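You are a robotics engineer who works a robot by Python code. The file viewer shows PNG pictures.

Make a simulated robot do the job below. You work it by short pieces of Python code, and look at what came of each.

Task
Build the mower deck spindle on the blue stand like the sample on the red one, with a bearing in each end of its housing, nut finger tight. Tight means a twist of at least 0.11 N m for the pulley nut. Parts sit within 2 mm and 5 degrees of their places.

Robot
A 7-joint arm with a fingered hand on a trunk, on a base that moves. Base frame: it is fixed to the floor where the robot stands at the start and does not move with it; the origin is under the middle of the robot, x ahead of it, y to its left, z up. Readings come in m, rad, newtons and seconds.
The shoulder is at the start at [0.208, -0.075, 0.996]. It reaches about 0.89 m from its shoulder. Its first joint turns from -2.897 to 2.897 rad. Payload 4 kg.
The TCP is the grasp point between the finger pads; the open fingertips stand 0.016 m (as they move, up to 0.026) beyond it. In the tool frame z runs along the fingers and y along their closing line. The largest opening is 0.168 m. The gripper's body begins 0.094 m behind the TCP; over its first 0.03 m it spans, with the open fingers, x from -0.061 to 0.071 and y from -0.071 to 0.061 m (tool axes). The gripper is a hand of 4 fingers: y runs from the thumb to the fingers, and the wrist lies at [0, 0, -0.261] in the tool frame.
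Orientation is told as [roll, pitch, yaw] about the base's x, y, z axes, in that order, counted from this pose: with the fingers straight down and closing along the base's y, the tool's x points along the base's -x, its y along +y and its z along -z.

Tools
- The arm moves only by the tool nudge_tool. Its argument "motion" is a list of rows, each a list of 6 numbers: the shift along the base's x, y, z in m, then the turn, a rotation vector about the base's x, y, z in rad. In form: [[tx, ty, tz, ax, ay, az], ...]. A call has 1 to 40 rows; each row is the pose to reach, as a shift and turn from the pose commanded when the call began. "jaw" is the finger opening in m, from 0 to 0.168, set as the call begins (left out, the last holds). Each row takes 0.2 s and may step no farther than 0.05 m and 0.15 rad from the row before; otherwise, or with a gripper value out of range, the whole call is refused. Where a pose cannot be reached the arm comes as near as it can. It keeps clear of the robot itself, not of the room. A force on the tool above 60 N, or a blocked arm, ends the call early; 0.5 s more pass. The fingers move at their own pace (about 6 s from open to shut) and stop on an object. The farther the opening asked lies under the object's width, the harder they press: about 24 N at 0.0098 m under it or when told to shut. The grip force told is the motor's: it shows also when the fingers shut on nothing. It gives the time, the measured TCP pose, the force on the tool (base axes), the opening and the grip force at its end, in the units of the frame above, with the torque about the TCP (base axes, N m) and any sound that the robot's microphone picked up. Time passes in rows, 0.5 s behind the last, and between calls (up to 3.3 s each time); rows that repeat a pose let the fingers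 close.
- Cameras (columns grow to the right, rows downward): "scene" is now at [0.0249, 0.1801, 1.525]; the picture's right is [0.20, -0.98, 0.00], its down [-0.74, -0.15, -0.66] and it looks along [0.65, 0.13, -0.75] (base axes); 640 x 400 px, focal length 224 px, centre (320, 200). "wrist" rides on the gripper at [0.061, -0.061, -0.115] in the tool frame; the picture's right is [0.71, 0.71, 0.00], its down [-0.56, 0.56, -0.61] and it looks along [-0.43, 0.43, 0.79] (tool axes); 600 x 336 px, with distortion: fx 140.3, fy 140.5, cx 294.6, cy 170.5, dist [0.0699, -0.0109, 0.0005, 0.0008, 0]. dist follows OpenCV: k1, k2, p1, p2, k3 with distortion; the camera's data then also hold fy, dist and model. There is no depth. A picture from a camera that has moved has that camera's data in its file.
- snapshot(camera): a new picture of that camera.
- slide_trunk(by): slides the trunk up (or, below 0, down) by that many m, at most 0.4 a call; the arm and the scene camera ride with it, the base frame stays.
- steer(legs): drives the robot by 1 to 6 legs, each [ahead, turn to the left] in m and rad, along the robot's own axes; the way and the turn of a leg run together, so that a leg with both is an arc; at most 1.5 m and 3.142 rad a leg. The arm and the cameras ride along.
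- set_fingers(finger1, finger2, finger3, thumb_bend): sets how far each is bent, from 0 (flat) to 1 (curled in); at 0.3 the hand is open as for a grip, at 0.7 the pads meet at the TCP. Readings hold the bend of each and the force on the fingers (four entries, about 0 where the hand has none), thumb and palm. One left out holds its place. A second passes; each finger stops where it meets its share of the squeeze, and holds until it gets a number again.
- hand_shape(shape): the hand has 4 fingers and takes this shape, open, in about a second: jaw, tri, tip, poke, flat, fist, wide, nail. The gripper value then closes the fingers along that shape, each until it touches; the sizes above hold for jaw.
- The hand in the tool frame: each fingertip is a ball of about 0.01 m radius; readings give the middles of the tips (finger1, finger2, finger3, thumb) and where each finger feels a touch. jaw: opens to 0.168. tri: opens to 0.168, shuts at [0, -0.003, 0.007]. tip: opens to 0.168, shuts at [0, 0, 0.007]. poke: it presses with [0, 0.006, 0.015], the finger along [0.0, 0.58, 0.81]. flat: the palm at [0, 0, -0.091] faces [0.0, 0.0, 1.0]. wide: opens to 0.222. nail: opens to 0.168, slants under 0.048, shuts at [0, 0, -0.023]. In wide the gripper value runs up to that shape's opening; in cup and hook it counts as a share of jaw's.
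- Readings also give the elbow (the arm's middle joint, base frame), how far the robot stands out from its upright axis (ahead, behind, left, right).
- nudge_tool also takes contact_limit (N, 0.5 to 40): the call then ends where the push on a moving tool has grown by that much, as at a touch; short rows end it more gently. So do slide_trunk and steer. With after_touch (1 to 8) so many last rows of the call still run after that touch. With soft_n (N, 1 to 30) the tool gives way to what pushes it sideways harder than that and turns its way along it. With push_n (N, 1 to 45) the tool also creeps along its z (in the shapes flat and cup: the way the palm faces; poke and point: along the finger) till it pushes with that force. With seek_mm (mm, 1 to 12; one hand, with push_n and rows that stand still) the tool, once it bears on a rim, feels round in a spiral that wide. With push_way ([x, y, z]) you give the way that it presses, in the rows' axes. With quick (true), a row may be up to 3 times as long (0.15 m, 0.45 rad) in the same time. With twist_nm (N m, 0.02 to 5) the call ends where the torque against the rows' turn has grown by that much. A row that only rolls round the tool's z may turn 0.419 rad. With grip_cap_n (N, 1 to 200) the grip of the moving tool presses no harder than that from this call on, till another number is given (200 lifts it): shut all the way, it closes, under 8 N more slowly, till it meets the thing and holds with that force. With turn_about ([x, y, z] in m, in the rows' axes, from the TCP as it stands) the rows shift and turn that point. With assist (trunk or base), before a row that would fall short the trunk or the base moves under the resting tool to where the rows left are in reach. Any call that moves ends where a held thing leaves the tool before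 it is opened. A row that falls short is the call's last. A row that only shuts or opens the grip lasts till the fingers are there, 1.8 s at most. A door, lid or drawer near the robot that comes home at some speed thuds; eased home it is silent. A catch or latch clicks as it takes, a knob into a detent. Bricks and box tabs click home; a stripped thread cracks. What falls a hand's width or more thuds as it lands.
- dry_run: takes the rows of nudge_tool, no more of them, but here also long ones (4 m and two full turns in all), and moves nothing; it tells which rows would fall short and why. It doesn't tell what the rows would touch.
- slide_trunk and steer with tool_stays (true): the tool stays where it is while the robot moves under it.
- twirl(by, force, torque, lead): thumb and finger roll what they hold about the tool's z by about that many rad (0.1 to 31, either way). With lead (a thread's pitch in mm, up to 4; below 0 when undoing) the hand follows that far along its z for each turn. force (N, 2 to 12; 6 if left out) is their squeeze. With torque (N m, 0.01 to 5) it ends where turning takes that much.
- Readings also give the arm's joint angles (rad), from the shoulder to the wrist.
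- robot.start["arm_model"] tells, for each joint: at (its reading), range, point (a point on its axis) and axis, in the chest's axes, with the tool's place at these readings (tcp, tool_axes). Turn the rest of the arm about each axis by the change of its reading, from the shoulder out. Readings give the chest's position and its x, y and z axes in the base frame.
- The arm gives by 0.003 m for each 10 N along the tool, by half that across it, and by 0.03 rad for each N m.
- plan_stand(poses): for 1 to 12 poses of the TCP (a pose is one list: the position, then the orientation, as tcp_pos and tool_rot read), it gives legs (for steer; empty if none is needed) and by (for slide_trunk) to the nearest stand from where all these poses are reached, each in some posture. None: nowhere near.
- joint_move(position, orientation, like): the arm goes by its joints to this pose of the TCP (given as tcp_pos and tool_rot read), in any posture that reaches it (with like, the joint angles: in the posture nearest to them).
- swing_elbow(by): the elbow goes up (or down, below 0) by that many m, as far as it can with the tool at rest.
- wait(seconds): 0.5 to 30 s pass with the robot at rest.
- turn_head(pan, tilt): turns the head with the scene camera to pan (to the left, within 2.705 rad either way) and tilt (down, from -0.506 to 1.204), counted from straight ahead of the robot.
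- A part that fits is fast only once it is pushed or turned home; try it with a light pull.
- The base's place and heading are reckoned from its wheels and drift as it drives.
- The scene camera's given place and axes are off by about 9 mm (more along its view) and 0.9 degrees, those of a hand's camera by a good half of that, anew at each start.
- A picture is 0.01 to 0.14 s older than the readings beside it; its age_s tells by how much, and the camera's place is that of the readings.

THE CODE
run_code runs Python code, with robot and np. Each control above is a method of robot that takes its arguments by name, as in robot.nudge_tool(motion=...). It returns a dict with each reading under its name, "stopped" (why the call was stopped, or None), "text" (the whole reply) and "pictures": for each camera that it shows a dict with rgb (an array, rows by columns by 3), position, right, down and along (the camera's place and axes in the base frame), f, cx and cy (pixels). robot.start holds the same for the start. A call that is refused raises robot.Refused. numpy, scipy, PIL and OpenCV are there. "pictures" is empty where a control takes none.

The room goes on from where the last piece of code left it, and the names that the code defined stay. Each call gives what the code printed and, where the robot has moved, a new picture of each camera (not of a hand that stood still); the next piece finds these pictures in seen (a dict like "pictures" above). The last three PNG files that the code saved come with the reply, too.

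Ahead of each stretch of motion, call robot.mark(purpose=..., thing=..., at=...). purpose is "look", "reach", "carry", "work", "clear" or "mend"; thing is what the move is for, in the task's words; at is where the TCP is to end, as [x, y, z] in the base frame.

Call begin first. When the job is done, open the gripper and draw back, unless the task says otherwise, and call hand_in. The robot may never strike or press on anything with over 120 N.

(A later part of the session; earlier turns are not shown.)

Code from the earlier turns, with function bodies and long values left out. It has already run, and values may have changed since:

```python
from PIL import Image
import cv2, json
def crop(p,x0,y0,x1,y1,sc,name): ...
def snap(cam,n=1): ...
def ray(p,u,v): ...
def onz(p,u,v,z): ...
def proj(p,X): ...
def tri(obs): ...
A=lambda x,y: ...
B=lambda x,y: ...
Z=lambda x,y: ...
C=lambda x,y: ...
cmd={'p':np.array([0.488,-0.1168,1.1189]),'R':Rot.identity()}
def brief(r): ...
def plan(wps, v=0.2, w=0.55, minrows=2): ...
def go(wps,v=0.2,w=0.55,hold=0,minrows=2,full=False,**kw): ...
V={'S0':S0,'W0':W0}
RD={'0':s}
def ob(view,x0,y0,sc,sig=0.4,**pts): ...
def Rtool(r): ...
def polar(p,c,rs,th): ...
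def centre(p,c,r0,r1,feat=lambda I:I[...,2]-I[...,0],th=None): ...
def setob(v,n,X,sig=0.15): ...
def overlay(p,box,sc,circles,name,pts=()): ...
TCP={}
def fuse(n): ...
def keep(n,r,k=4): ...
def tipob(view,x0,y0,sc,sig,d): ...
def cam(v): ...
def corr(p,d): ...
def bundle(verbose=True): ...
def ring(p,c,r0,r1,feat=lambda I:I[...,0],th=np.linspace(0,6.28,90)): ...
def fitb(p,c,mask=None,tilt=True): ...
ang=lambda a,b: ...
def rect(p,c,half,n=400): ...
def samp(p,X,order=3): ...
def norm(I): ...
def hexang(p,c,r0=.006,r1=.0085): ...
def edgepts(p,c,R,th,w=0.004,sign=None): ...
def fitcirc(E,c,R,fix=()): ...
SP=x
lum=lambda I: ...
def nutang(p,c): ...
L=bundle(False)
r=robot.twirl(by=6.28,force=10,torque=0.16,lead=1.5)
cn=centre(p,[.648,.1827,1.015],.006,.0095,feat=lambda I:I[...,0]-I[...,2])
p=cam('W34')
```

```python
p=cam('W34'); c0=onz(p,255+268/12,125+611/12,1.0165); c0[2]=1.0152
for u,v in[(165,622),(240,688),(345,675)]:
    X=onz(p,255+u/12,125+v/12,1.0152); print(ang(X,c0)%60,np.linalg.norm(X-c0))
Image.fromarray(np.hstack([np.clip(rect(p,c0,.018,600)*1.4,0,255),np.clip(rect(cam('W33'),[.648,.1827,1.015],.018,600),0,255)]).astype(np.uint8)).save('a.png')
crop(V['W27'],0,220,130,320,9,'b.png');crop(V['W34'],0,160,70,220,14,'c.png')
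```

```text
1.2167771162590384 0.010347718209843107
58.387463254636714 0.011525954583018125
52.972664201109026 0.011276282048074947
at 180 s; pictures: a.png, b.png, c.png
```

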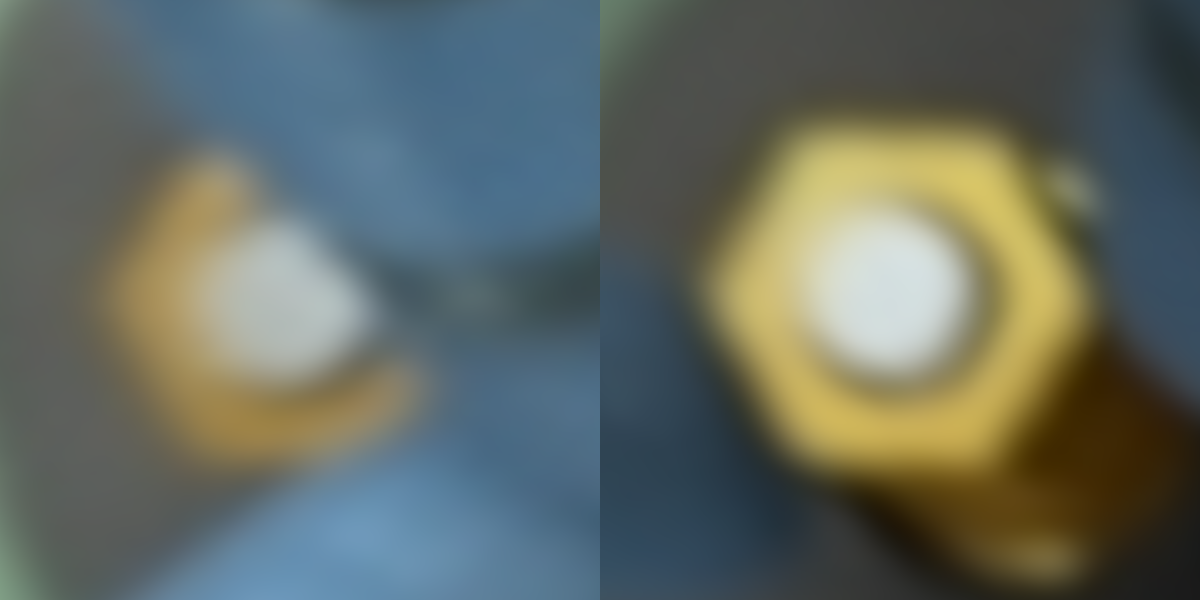

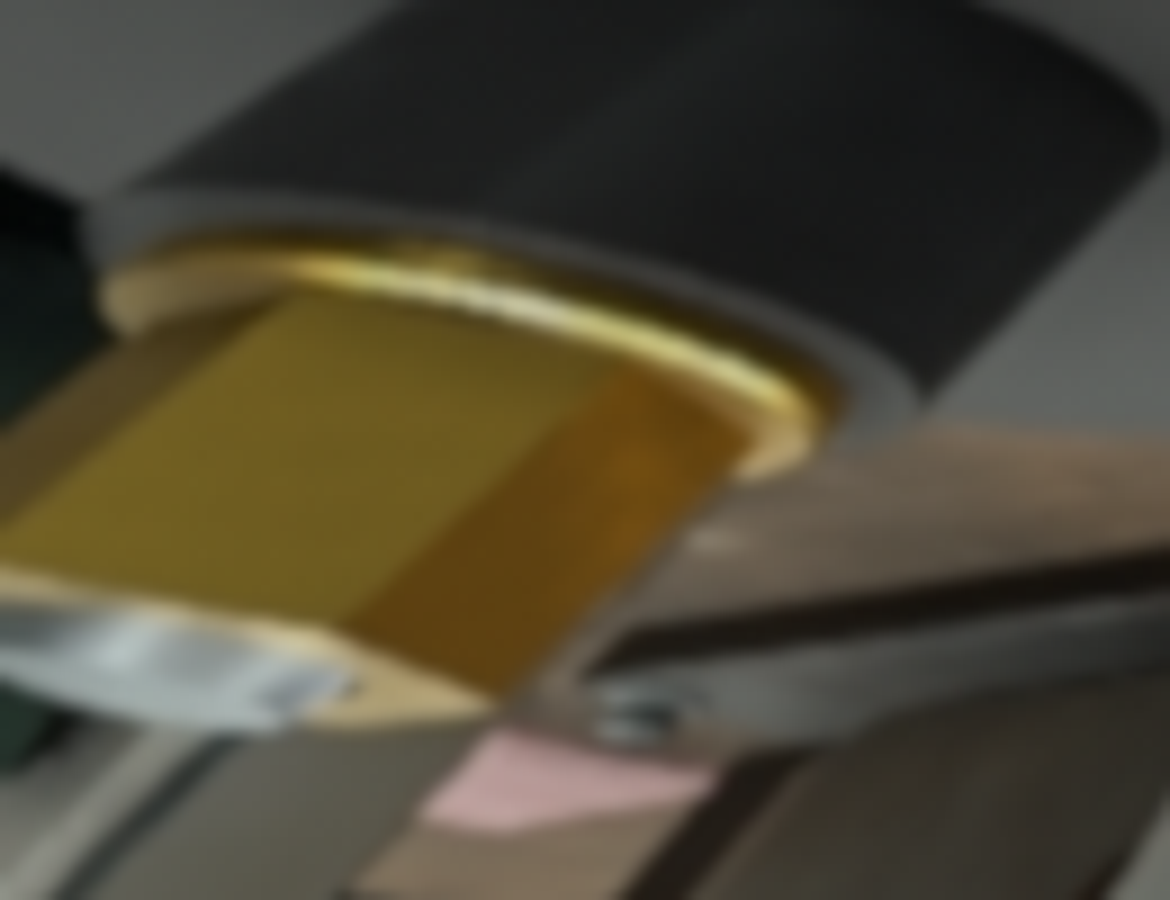

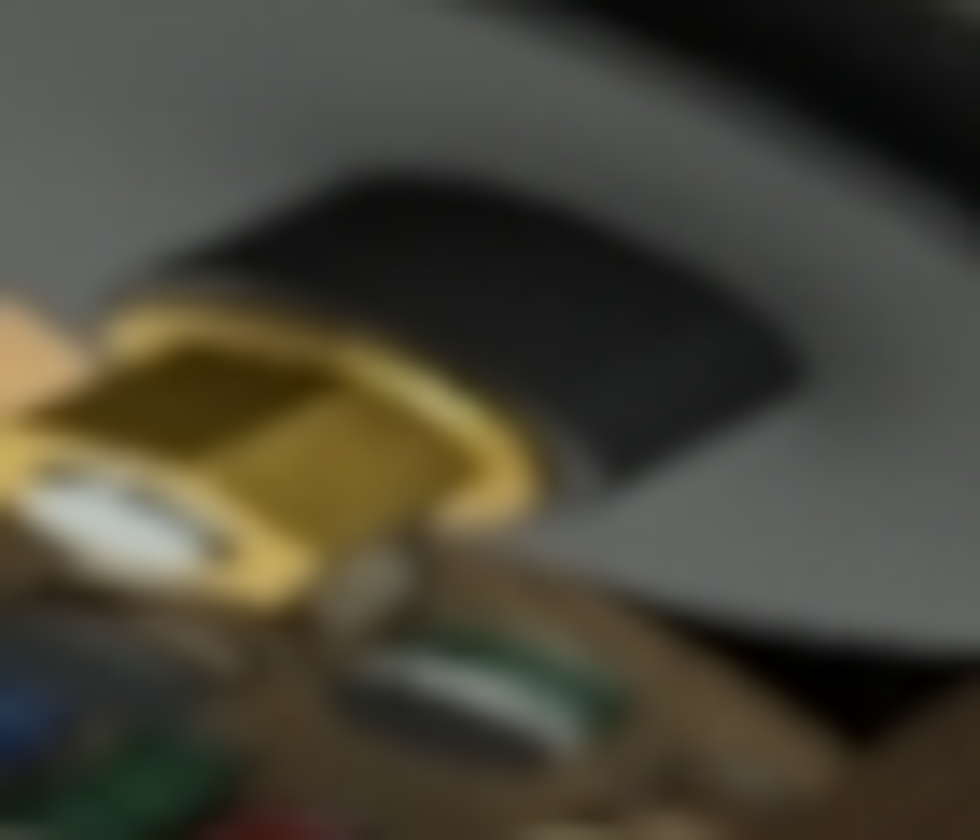

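```python
robot.mark(purpose='mend',thing='pulley nut',at=[0.6418,0.189,1.0195])
cmd['p']=np.array([0.656,0.1757,1.0192]);cmd['yaw']=2.656
rows,end=plan([[0.6555,0.1762,1.0215,2.80],[0.646,0.185,1.0215,3.05],[0.6418,0.189,1.0202,3.098]],v=0.02,w=0.25)
r=robot.nudge_tool(motion=rows,jaw=0.032,contact_limit=2.5);print(r['text']); cmd['p']=end[:3].copy();cmd['yaw']=end[3]; keep('35',r,6)
def nutfit(n):
    p=cam('W'+n); cn=centre(p,[.6418,.189,1.0152],.006,.0095,feat=lambda I:I[...,0]-I[...,2])
    th=np.linspace(0,2*np.pi,180,endpoint=False)
    print(cn,cn-TCP[n],'tool',Rtool(RD[n]).T@(cn-TCP[n]),nutang(p,cn)); return cn
cn=nutfit('35'); overlay(cam('W35'),(255,125,335,205),12,[(*cn,.011)],'a.png')
```

```text
t: 183.3
tcp_pos: [0.6424, 0.1891, 1.02]
tool_rot: [-0.006, -0.007, 3.096]
contact_force: [1.4, -0.9, 0.5]
wrist_torque: [0.02, 0.02, -0.01]
opening: 0.0318
grasp_force: 0.1
shape: tip
bend: [0.05, 0.62, 0.05, 0.62]
finger forces: [0.0, 0.1, 0.0, 0.0, 0.0, 0.0]
fingertips: [[0.1238, 0.0002, -0.0127], [-0.0008, 0.0244, 0.0069], [-0.1237, 0.0005, -0.0131], [0.0002, -0.0261, 0.007]]
joint angles: [-0.826, 0.586, 0.742, 0.826, 0.682, 1.58, 1.171]
elbow: [0.371, 0.1749, 1.2456]
joints allow a turn about the tool's z of: [2.094, -5.934]
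trunk travel left (down, up): [-0.56, 0.03]
robot x, y, heading: [-0.0021, -0.0008, 0.003]
stands out: [0.78, 0.255, 0.27, 0.267]
chest position: [-0.0002, -0.0, 1.0759]
chest axes: [[1.0, 0.0, -0.0001], [0.0, 1.0, 0.0], [0.0001, 0.0, 1.0]]
head pan, tilt: [0.199, 0.85]
tcp fused [0.6412 0.1896 1.0208] cmd [0.6418 0.189  1.0202]
[0.6418 0.1878 1.0152] [ 0.0005 -0.0017 -0.0056] tool [0.0007 0.0017 0.0056] (np.float64(-3.8662234695140247), np.float64(10.715567619726702))
at 183 s; pictures: scene, wrist, a.png
```

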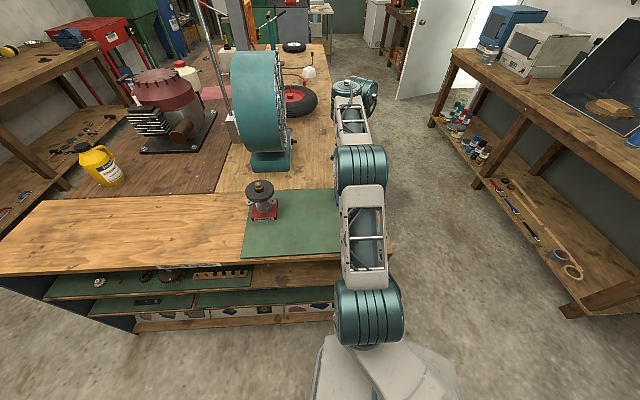

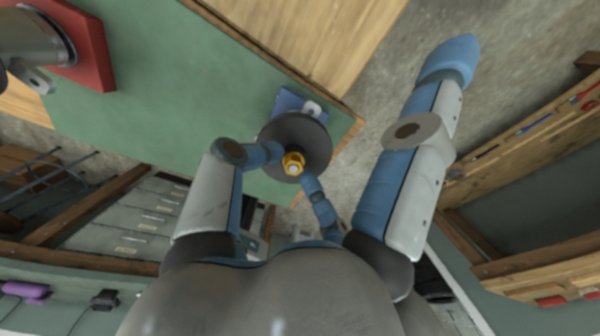

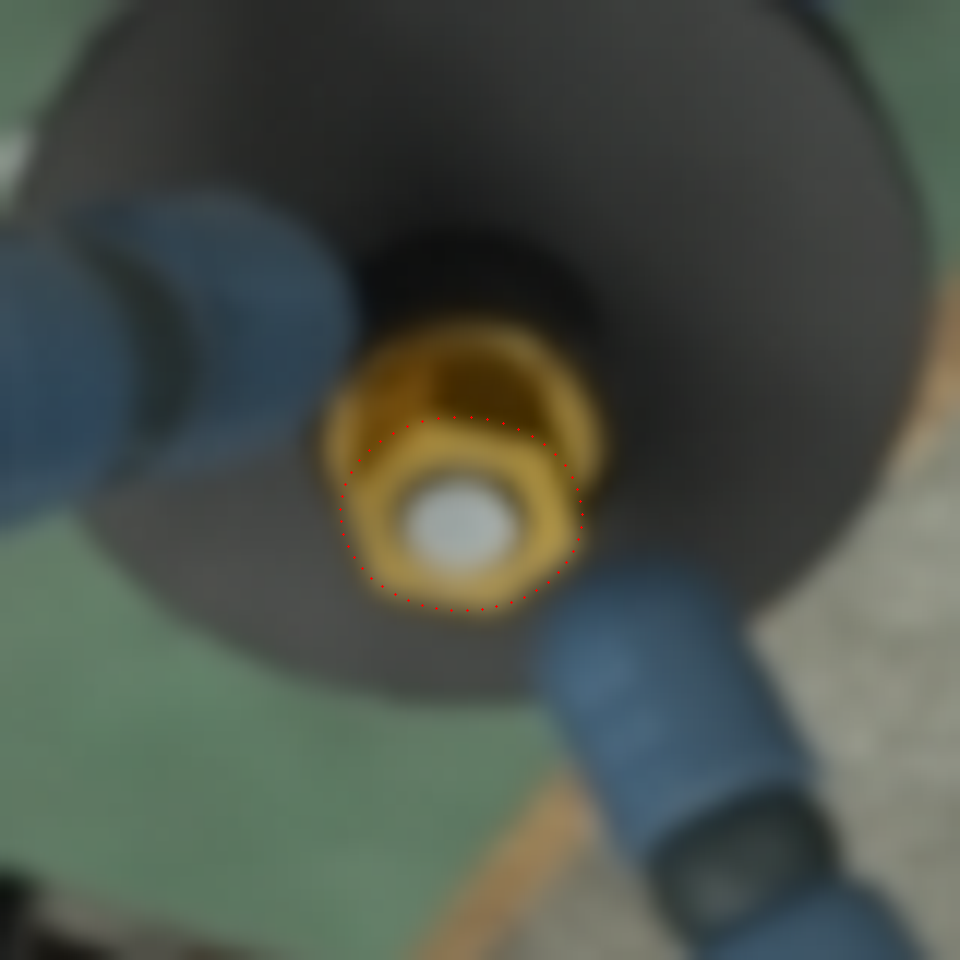

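```python
robot.mark(purpose='work',thing='pulley nut',at=[0.6418,0.1883,1.0195])
r=go([[0.6420,0.1883,1.0195,3.098]],jaw=0.0,grip_cap_n=15,hold=4); print(r.get('mean force'),r.get('touch'))
if r['grasp_force']>10 and r['opening']>0.010 and np.linalg.norm(r['contact_force'])<5:
    r=robot.nudge_tool(motion=[[0,0,0,0,0,-0.02*i] for i in range(1,31)],twist_nm=0.17);print(r['text'])
keep('36',r,6); cn=nutfit('36'); crop(V['W36'],245,80,345,205,9,'a.png')
```

```text
stopped None; t 185.7; tcp_pos [0.6424, 0.1905, 1.0195]; tool_rot [-0.005, -0.007, 3.096]; contact_force [-0.5, 0.7, 0.0]; wrist_torque [0.0, 0.0, 0.0]; opening 0.0161; grasp_force 14.8; finger forces [0.0, 13.6, 0.1, 0.0, 14.9, 0.1]; fingertips [[0.0988, 0.0004, 0.0051], [-0.0006, 0.0172, 0.0057], [-0.0987, 0.0002, 0.0041], [0.0, -0.0148, 0.0062]]; joint angles [-0.831, 0.593, 0.747, 0.822, 0.686, 1.58, 1.166]; 
[-0.64, 0.84, -0.01] [None, [0.0005, 0.0101, 0.0058], None, [-0.0003, -0.0089, 0.0063]]
t: 188.9
tcp_pos: [0.6426, 0.1906, 1.0194]
tool_rot: [-0.002, -0.005, 2.957]
contact_force: [-0.9, -1.4, 0.2]
wrist_torque: [0.0, -0.02, 0.13]
opening: 0.0162
grasp_force: 15.5
shape: tip
bend: [0.26, 0.67, 0.26, 0.66]
finger forces: [0.0, 16.1, 0.0, 0.0, 15.2, 0.0]
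fingertips: [[0.0982, -0.0002, 0.0045], [-0.0006, 0.0172, 0.0057], [-0.0974, 0.0005, 0.0048], [0.0, -0.0148, 0.0062]]
touch: [-, [-0.0014, 0.0109, 0.006], -, [0.0008, -0.0088, 0.0056]]
joint angles: [-0.808, 0.555, 0.744, 0.827, 0.735, 1.576, 1.272]
elbow: [0.3733, 0.1679, 1.2456]
joints allow a turn about the tool's z of: [1.92, -6.109]
trunk travel left (down, up): [-0.56, 0.03]
robot x, y, heading: [-0.0021, -0.0008, 0.003]
stands out: [0.753, 0.255, 0.272, 0.267]
chest position: [-0.0003, 0.0001, 1.0759]
chest axes: [[1.0, 0.0, 0.0], [0.0, 1.0, -0.0001], [0.0, 0.0001, 1.0]]
head pan, tilt: [0.199, 0.85]
stopped in row 8: the torque grew by the amount asked; the commanded pose is now the measured one
tcp fused [0.6414 0.1912 1.0193] cmd [0.642  0.1883 1.0195]
[0.6413 0.1894 1.0152] [-0.     -0.0018 -0.0041] tool [0.0003 0.0018 0.0041] (np.float64(-4.477876670714015), np.float64(5.973511294865134))
at 189 s; pictures: scene, wrist, a.png
```

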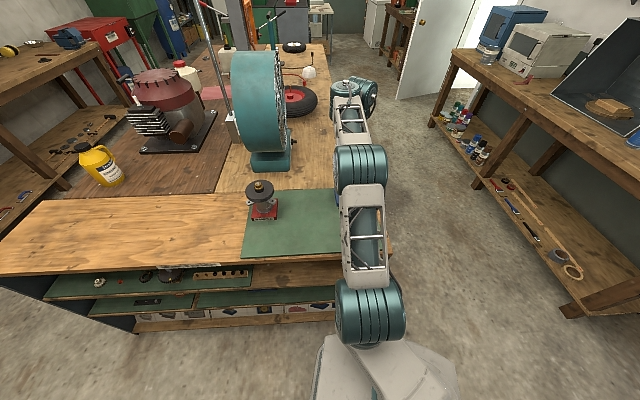

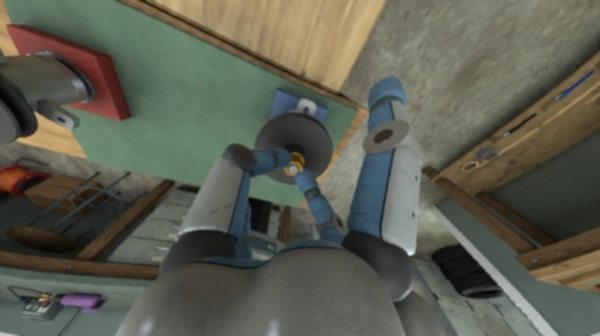

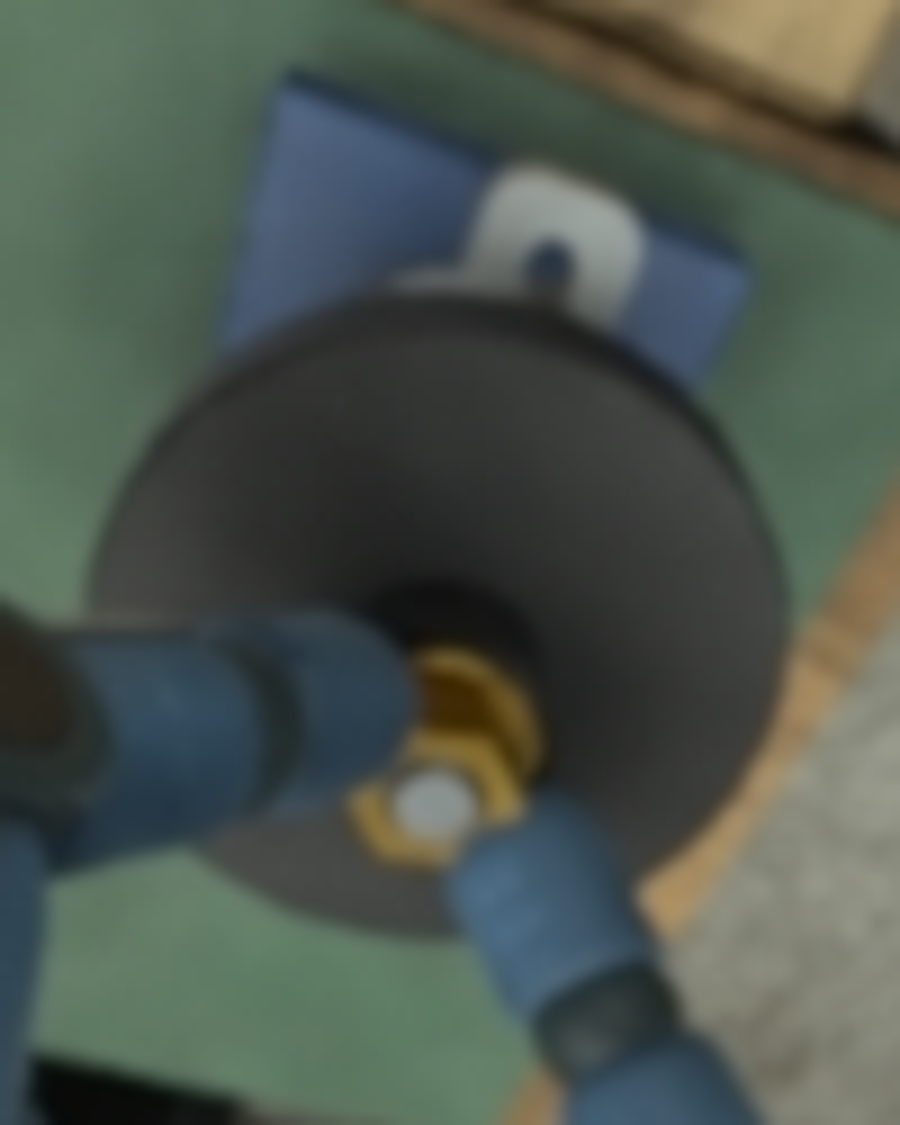

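```python
r=robot.nudge_tool(motion=[[0,0,0,0,0,-0.0125*i] for i in range(1,5)],twist_nm=0.09);print(r['text'])
keep('37',r,6); cn=nutfit('37'); crop(V['W37'],245,80,345,205,9,'a.png')
```

```text
t: 190.0
tcp_pos: [0.6426, 0.1906, 1.0194]
tool_rot: [0.0, -0.004, 2.908]
contact_force: [-0.4, 0.1, 0.6]
wrist_torque: [-0.01, 0.01, 0.18]
opening: 0.0162
grasp_force: 14.5
shape: tip
bend: [0.26, 0.67, 0.26, 0.66]
finger forces: [0.0, 16.7, 0.0, 0.0, 15.8, 0.0]
fingertips: [[0.0982, -0.0002, 0.0045], [-0.0006, 0.0172, 0.0057], [-0.0974, 0.0005, 0.0048], [0.0003, -0.0157, 0.0061]]
touch: [-, [-0.0014, 0.0095, 0.0056], -, [0.0003, -0.0092, 0.0062]]
joint angles: [-0.798, 0.539, 0.742, 0.831, 0.75, 1.574, 1.311]
elbow: [0.3737, 0.1751, 1.2446]
joints allow a turn about the tool's z of: [1.92, -6.109]
trunk travel left (down, up): [-0.56, 0.03]
robot x, y, heading: [-0.0021, -0.0008, 0.003]
stands out: [0.752, 0.255, 0.274, 0.267]
chest position: [-0.0003, 0.0001, 1.0759]
chest axes: [[1.0, 0.0, 0.0], [0.0, 1.0, -0.0001], [0.0, 0.0001, 1.0]]
head pan, tilt: [0.199, 0.85]
tcp fused [0.6413 0.1908 1.0195] cmd [0.642  0.1883 1.0195]
[0.6411 0.1894 1.0152] [-0.0002 -0.0014 -0.0043] tool [0.0001 0.0014 0.0043] (np.float64(-5.016762215396683), np.float64(6.131902123981468))
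at 190 s; pictures: scene, wrist, a.png
```

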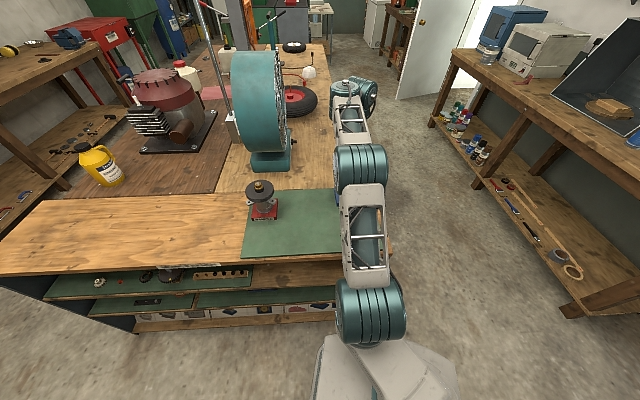

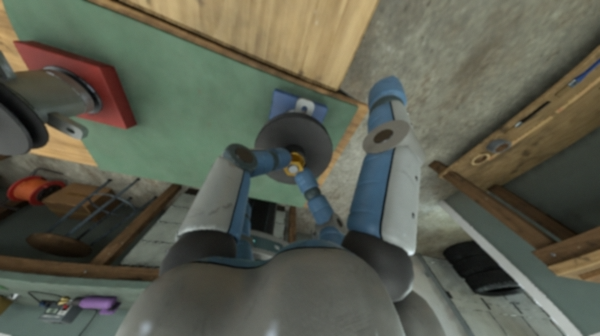

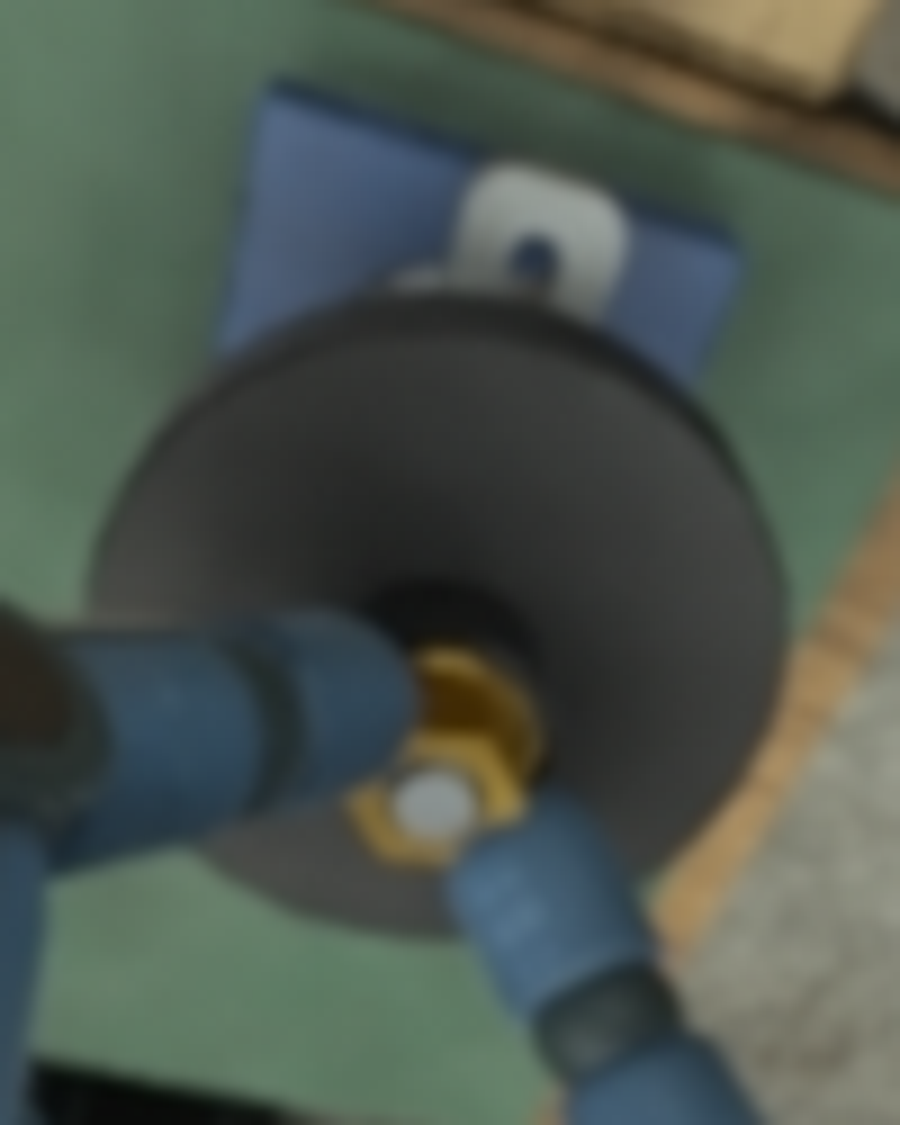

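```python
robot.mark(purpose='clear',thing='pulley nut',at=[0.60,-0.01,1.10])
cmd['p']=np.array([0.642,0.1906,1.0195]);cmd['yaw']=2.908
rows,end=plan([[0.642,0.1906,1.055,2.908],[0.632,0.15,1.09,2.908],[0.60,-0.01,1.10,2.908]],v=0.14)
r=robot.nudge_tool(motion=[[0]*6]*4+rows,jaw=0.10);print(r['text']); cmd['p']=end[:3].copy(); keep('38',r,8)
q=cam('S38'); crop(q,230,160,400,265,8,'a.png')
overlay(q,(325,160,380,215),16,[(.6415,.189,.9892,.0475),(.6415,.189,1.0152,.011)],'b.png')
crop(V['W38'],60,0,300,168,5,'c.png')
```

```text
t: 194.7
tcp_pos: [0.5985, -0.0118, 1.0998]
tool_rot: [0.0, -0.005, 2.902]
contact_force: [-0.1, -0.1, -0.2]
wrist_torque: [-0.02, -0.01, 0.02]
opening: 0.0991
grasp_force: 0.1
shape: tip
bend: [0.04, 0.46, 0.04, 0.46]
finger forces: [0.1, 0.1, 0.0, 0.0, 0.0, 0.1]
fingertips: [[0.1228, -0.0003, -0.0131], [0.0, 0.0591, 0.007], [-0.1238, -0.0007, -0.0123], [0.0, -0.0595, 0.0072]]
joint angles: [-0.15, 0.243, 0.222, 1.344, 0.031, 1.583, 1.686]
elbow: [0.3153, 0.0165, 1.3232]
joints allow a turn about the tool's z of: [1.571, -5.061]
trunk travel left (down, up): [-0.56, 0.03]
robot x, y, heading: [-0.0021, -0.0008, 0.003]
stands out: [0.736, 0.255, 0.267, 0.267]
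chest position: [-0.0003, -0.0007, 1.0747]
chest axes: [[1.0, 0.0, -0.0001], [0.0, 1.0, -0.0001], [0.0001, 0.0001, 1.0]]
head pan, tilt: [0.199, 0.85]
tcp fused [ 0.5982 -0.0113  1.0999] cmd [ 0.6  -0.01  1.1 ]
at 195 s; pictures: scene, wrist, a.png, b.png, c.png
```

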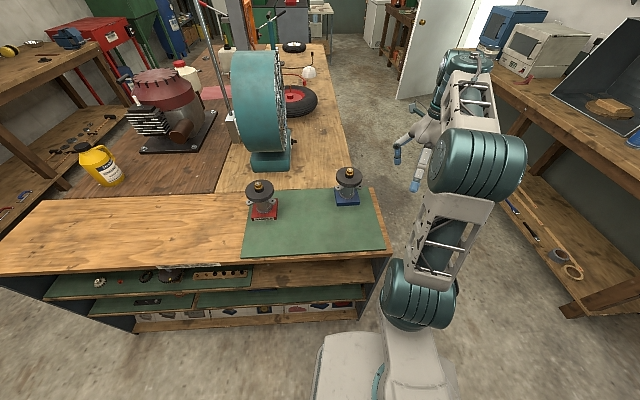

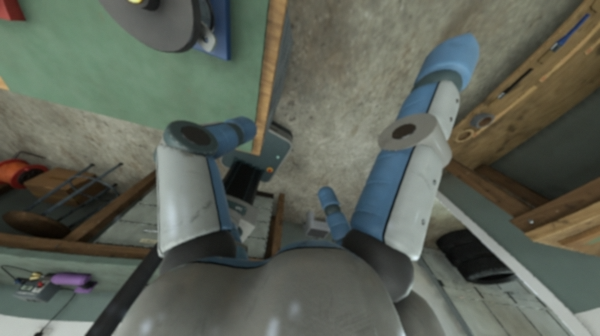

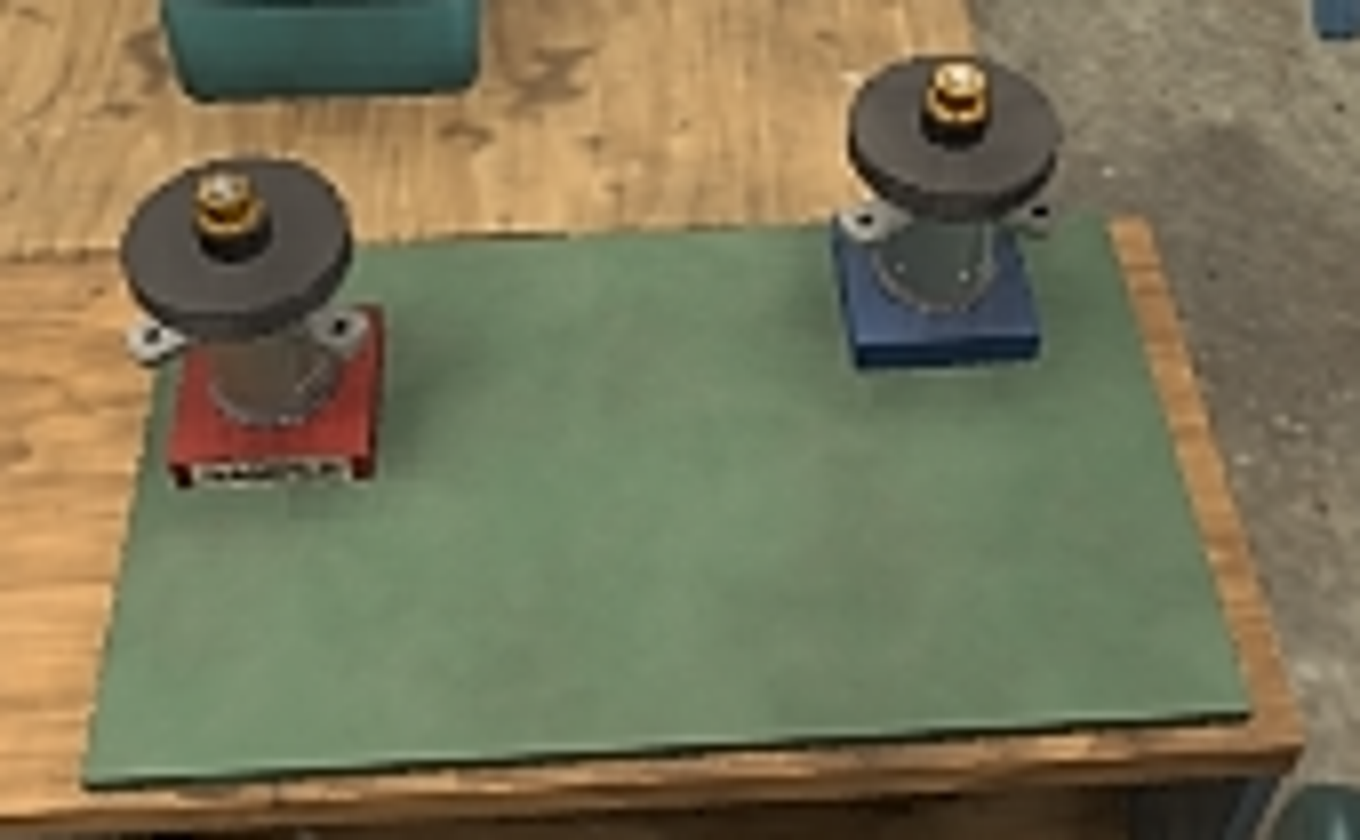

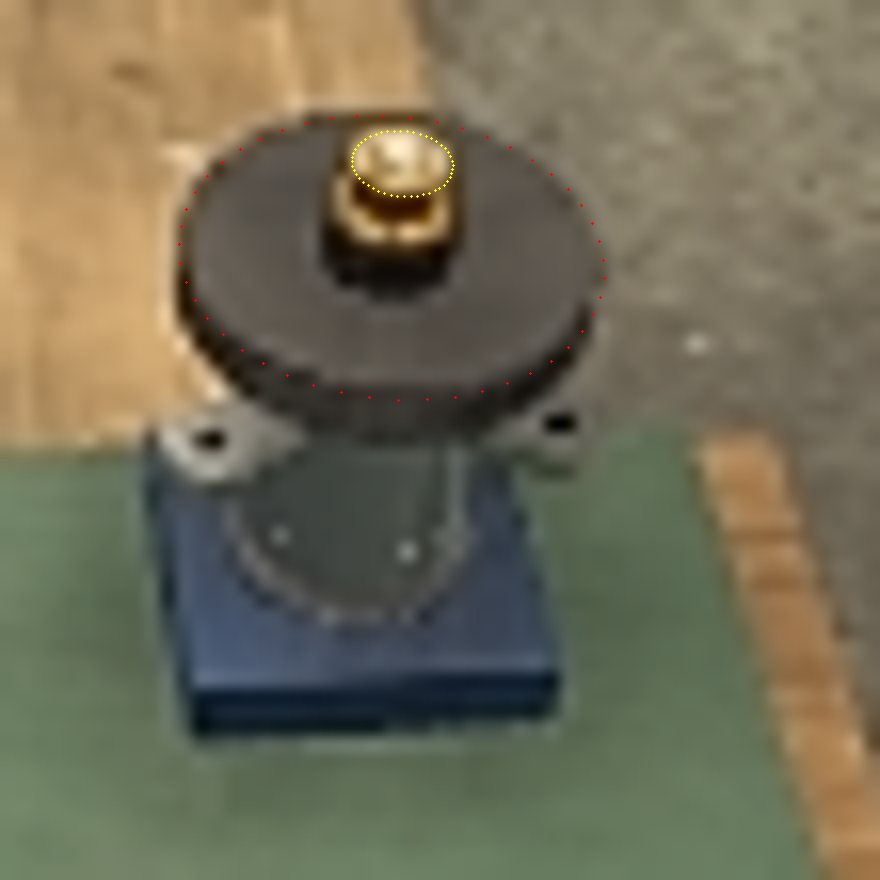

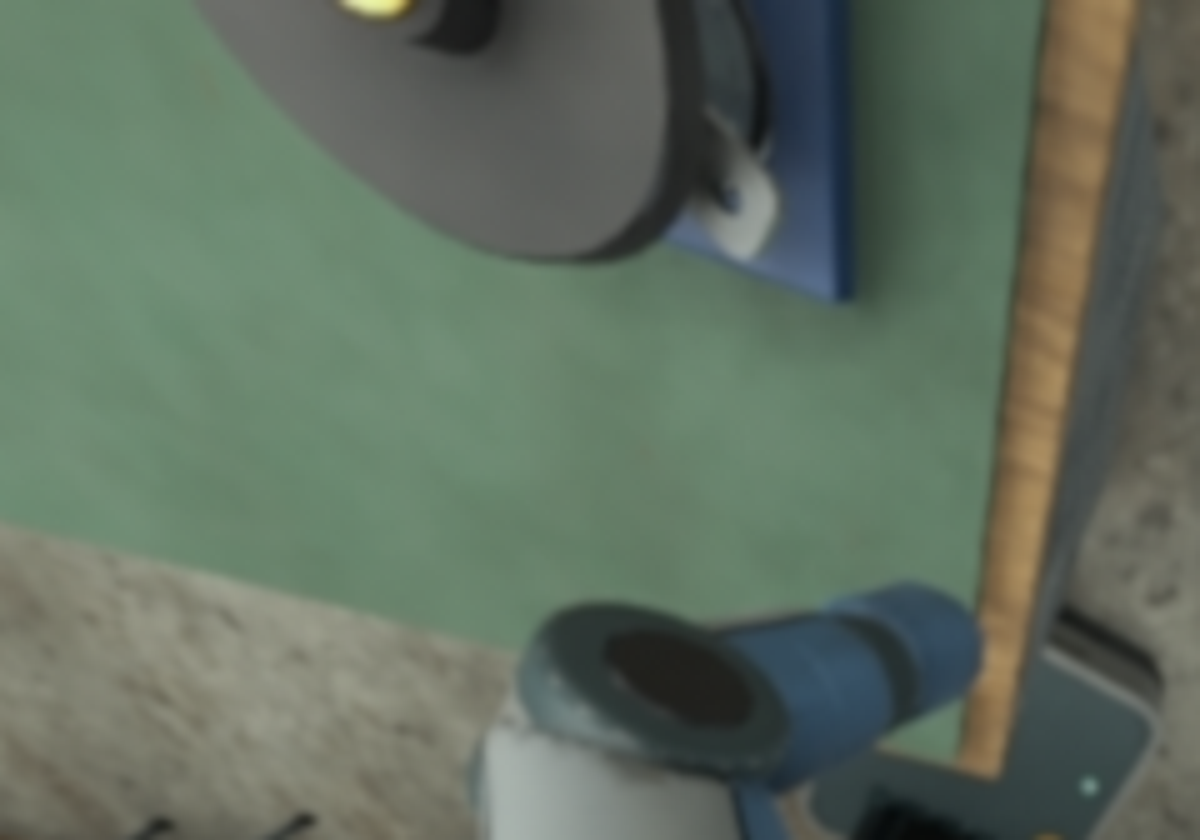

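```python
def shift(box):
    x0,y0,x1,y1=box; a,b=[cv2.cvtColor(V[v]['rgb'][y0:y1,x0:x1],cv2.COLOR_RGB2GRAY).astype(np.float32) for v in('S0','S38')]
    return cv2.findTransformECC(a,b,np.eye(2,3,dtype=np.float32),cv2.MOTION_TRANSLATION)[1][:,2]
print('sample',shift((243,178,282,224)),'fan',shift((228,50,296,175)),'mat corner',shift((230,250,262,266)))
for v,pts in[('S0',[B(563,540),B(241,566)]),('S38',[(0,325+560/16,160+668/16),(0,325+190/16,160+688/16)])]:
    P=[onz(cam(v),u,w,.8913) for _,u,w in pts]; print(v,np.mean(P,0),ang(P[1],P[0])-90)
```

```text
sample [-0.2047 -0.1851] fan [-0.0721 -0.1128] mat corner [-0.1668 -0.0925]
S0 [0.6083 0.171  0.8913] 16.656676665088895
S38 [0.6017 0.1792 0.8913] 14.651992563241038
at 195 s; pictures: none, as the robot has not moved
```

Request:
hand_in()

```text
Handed in.
```

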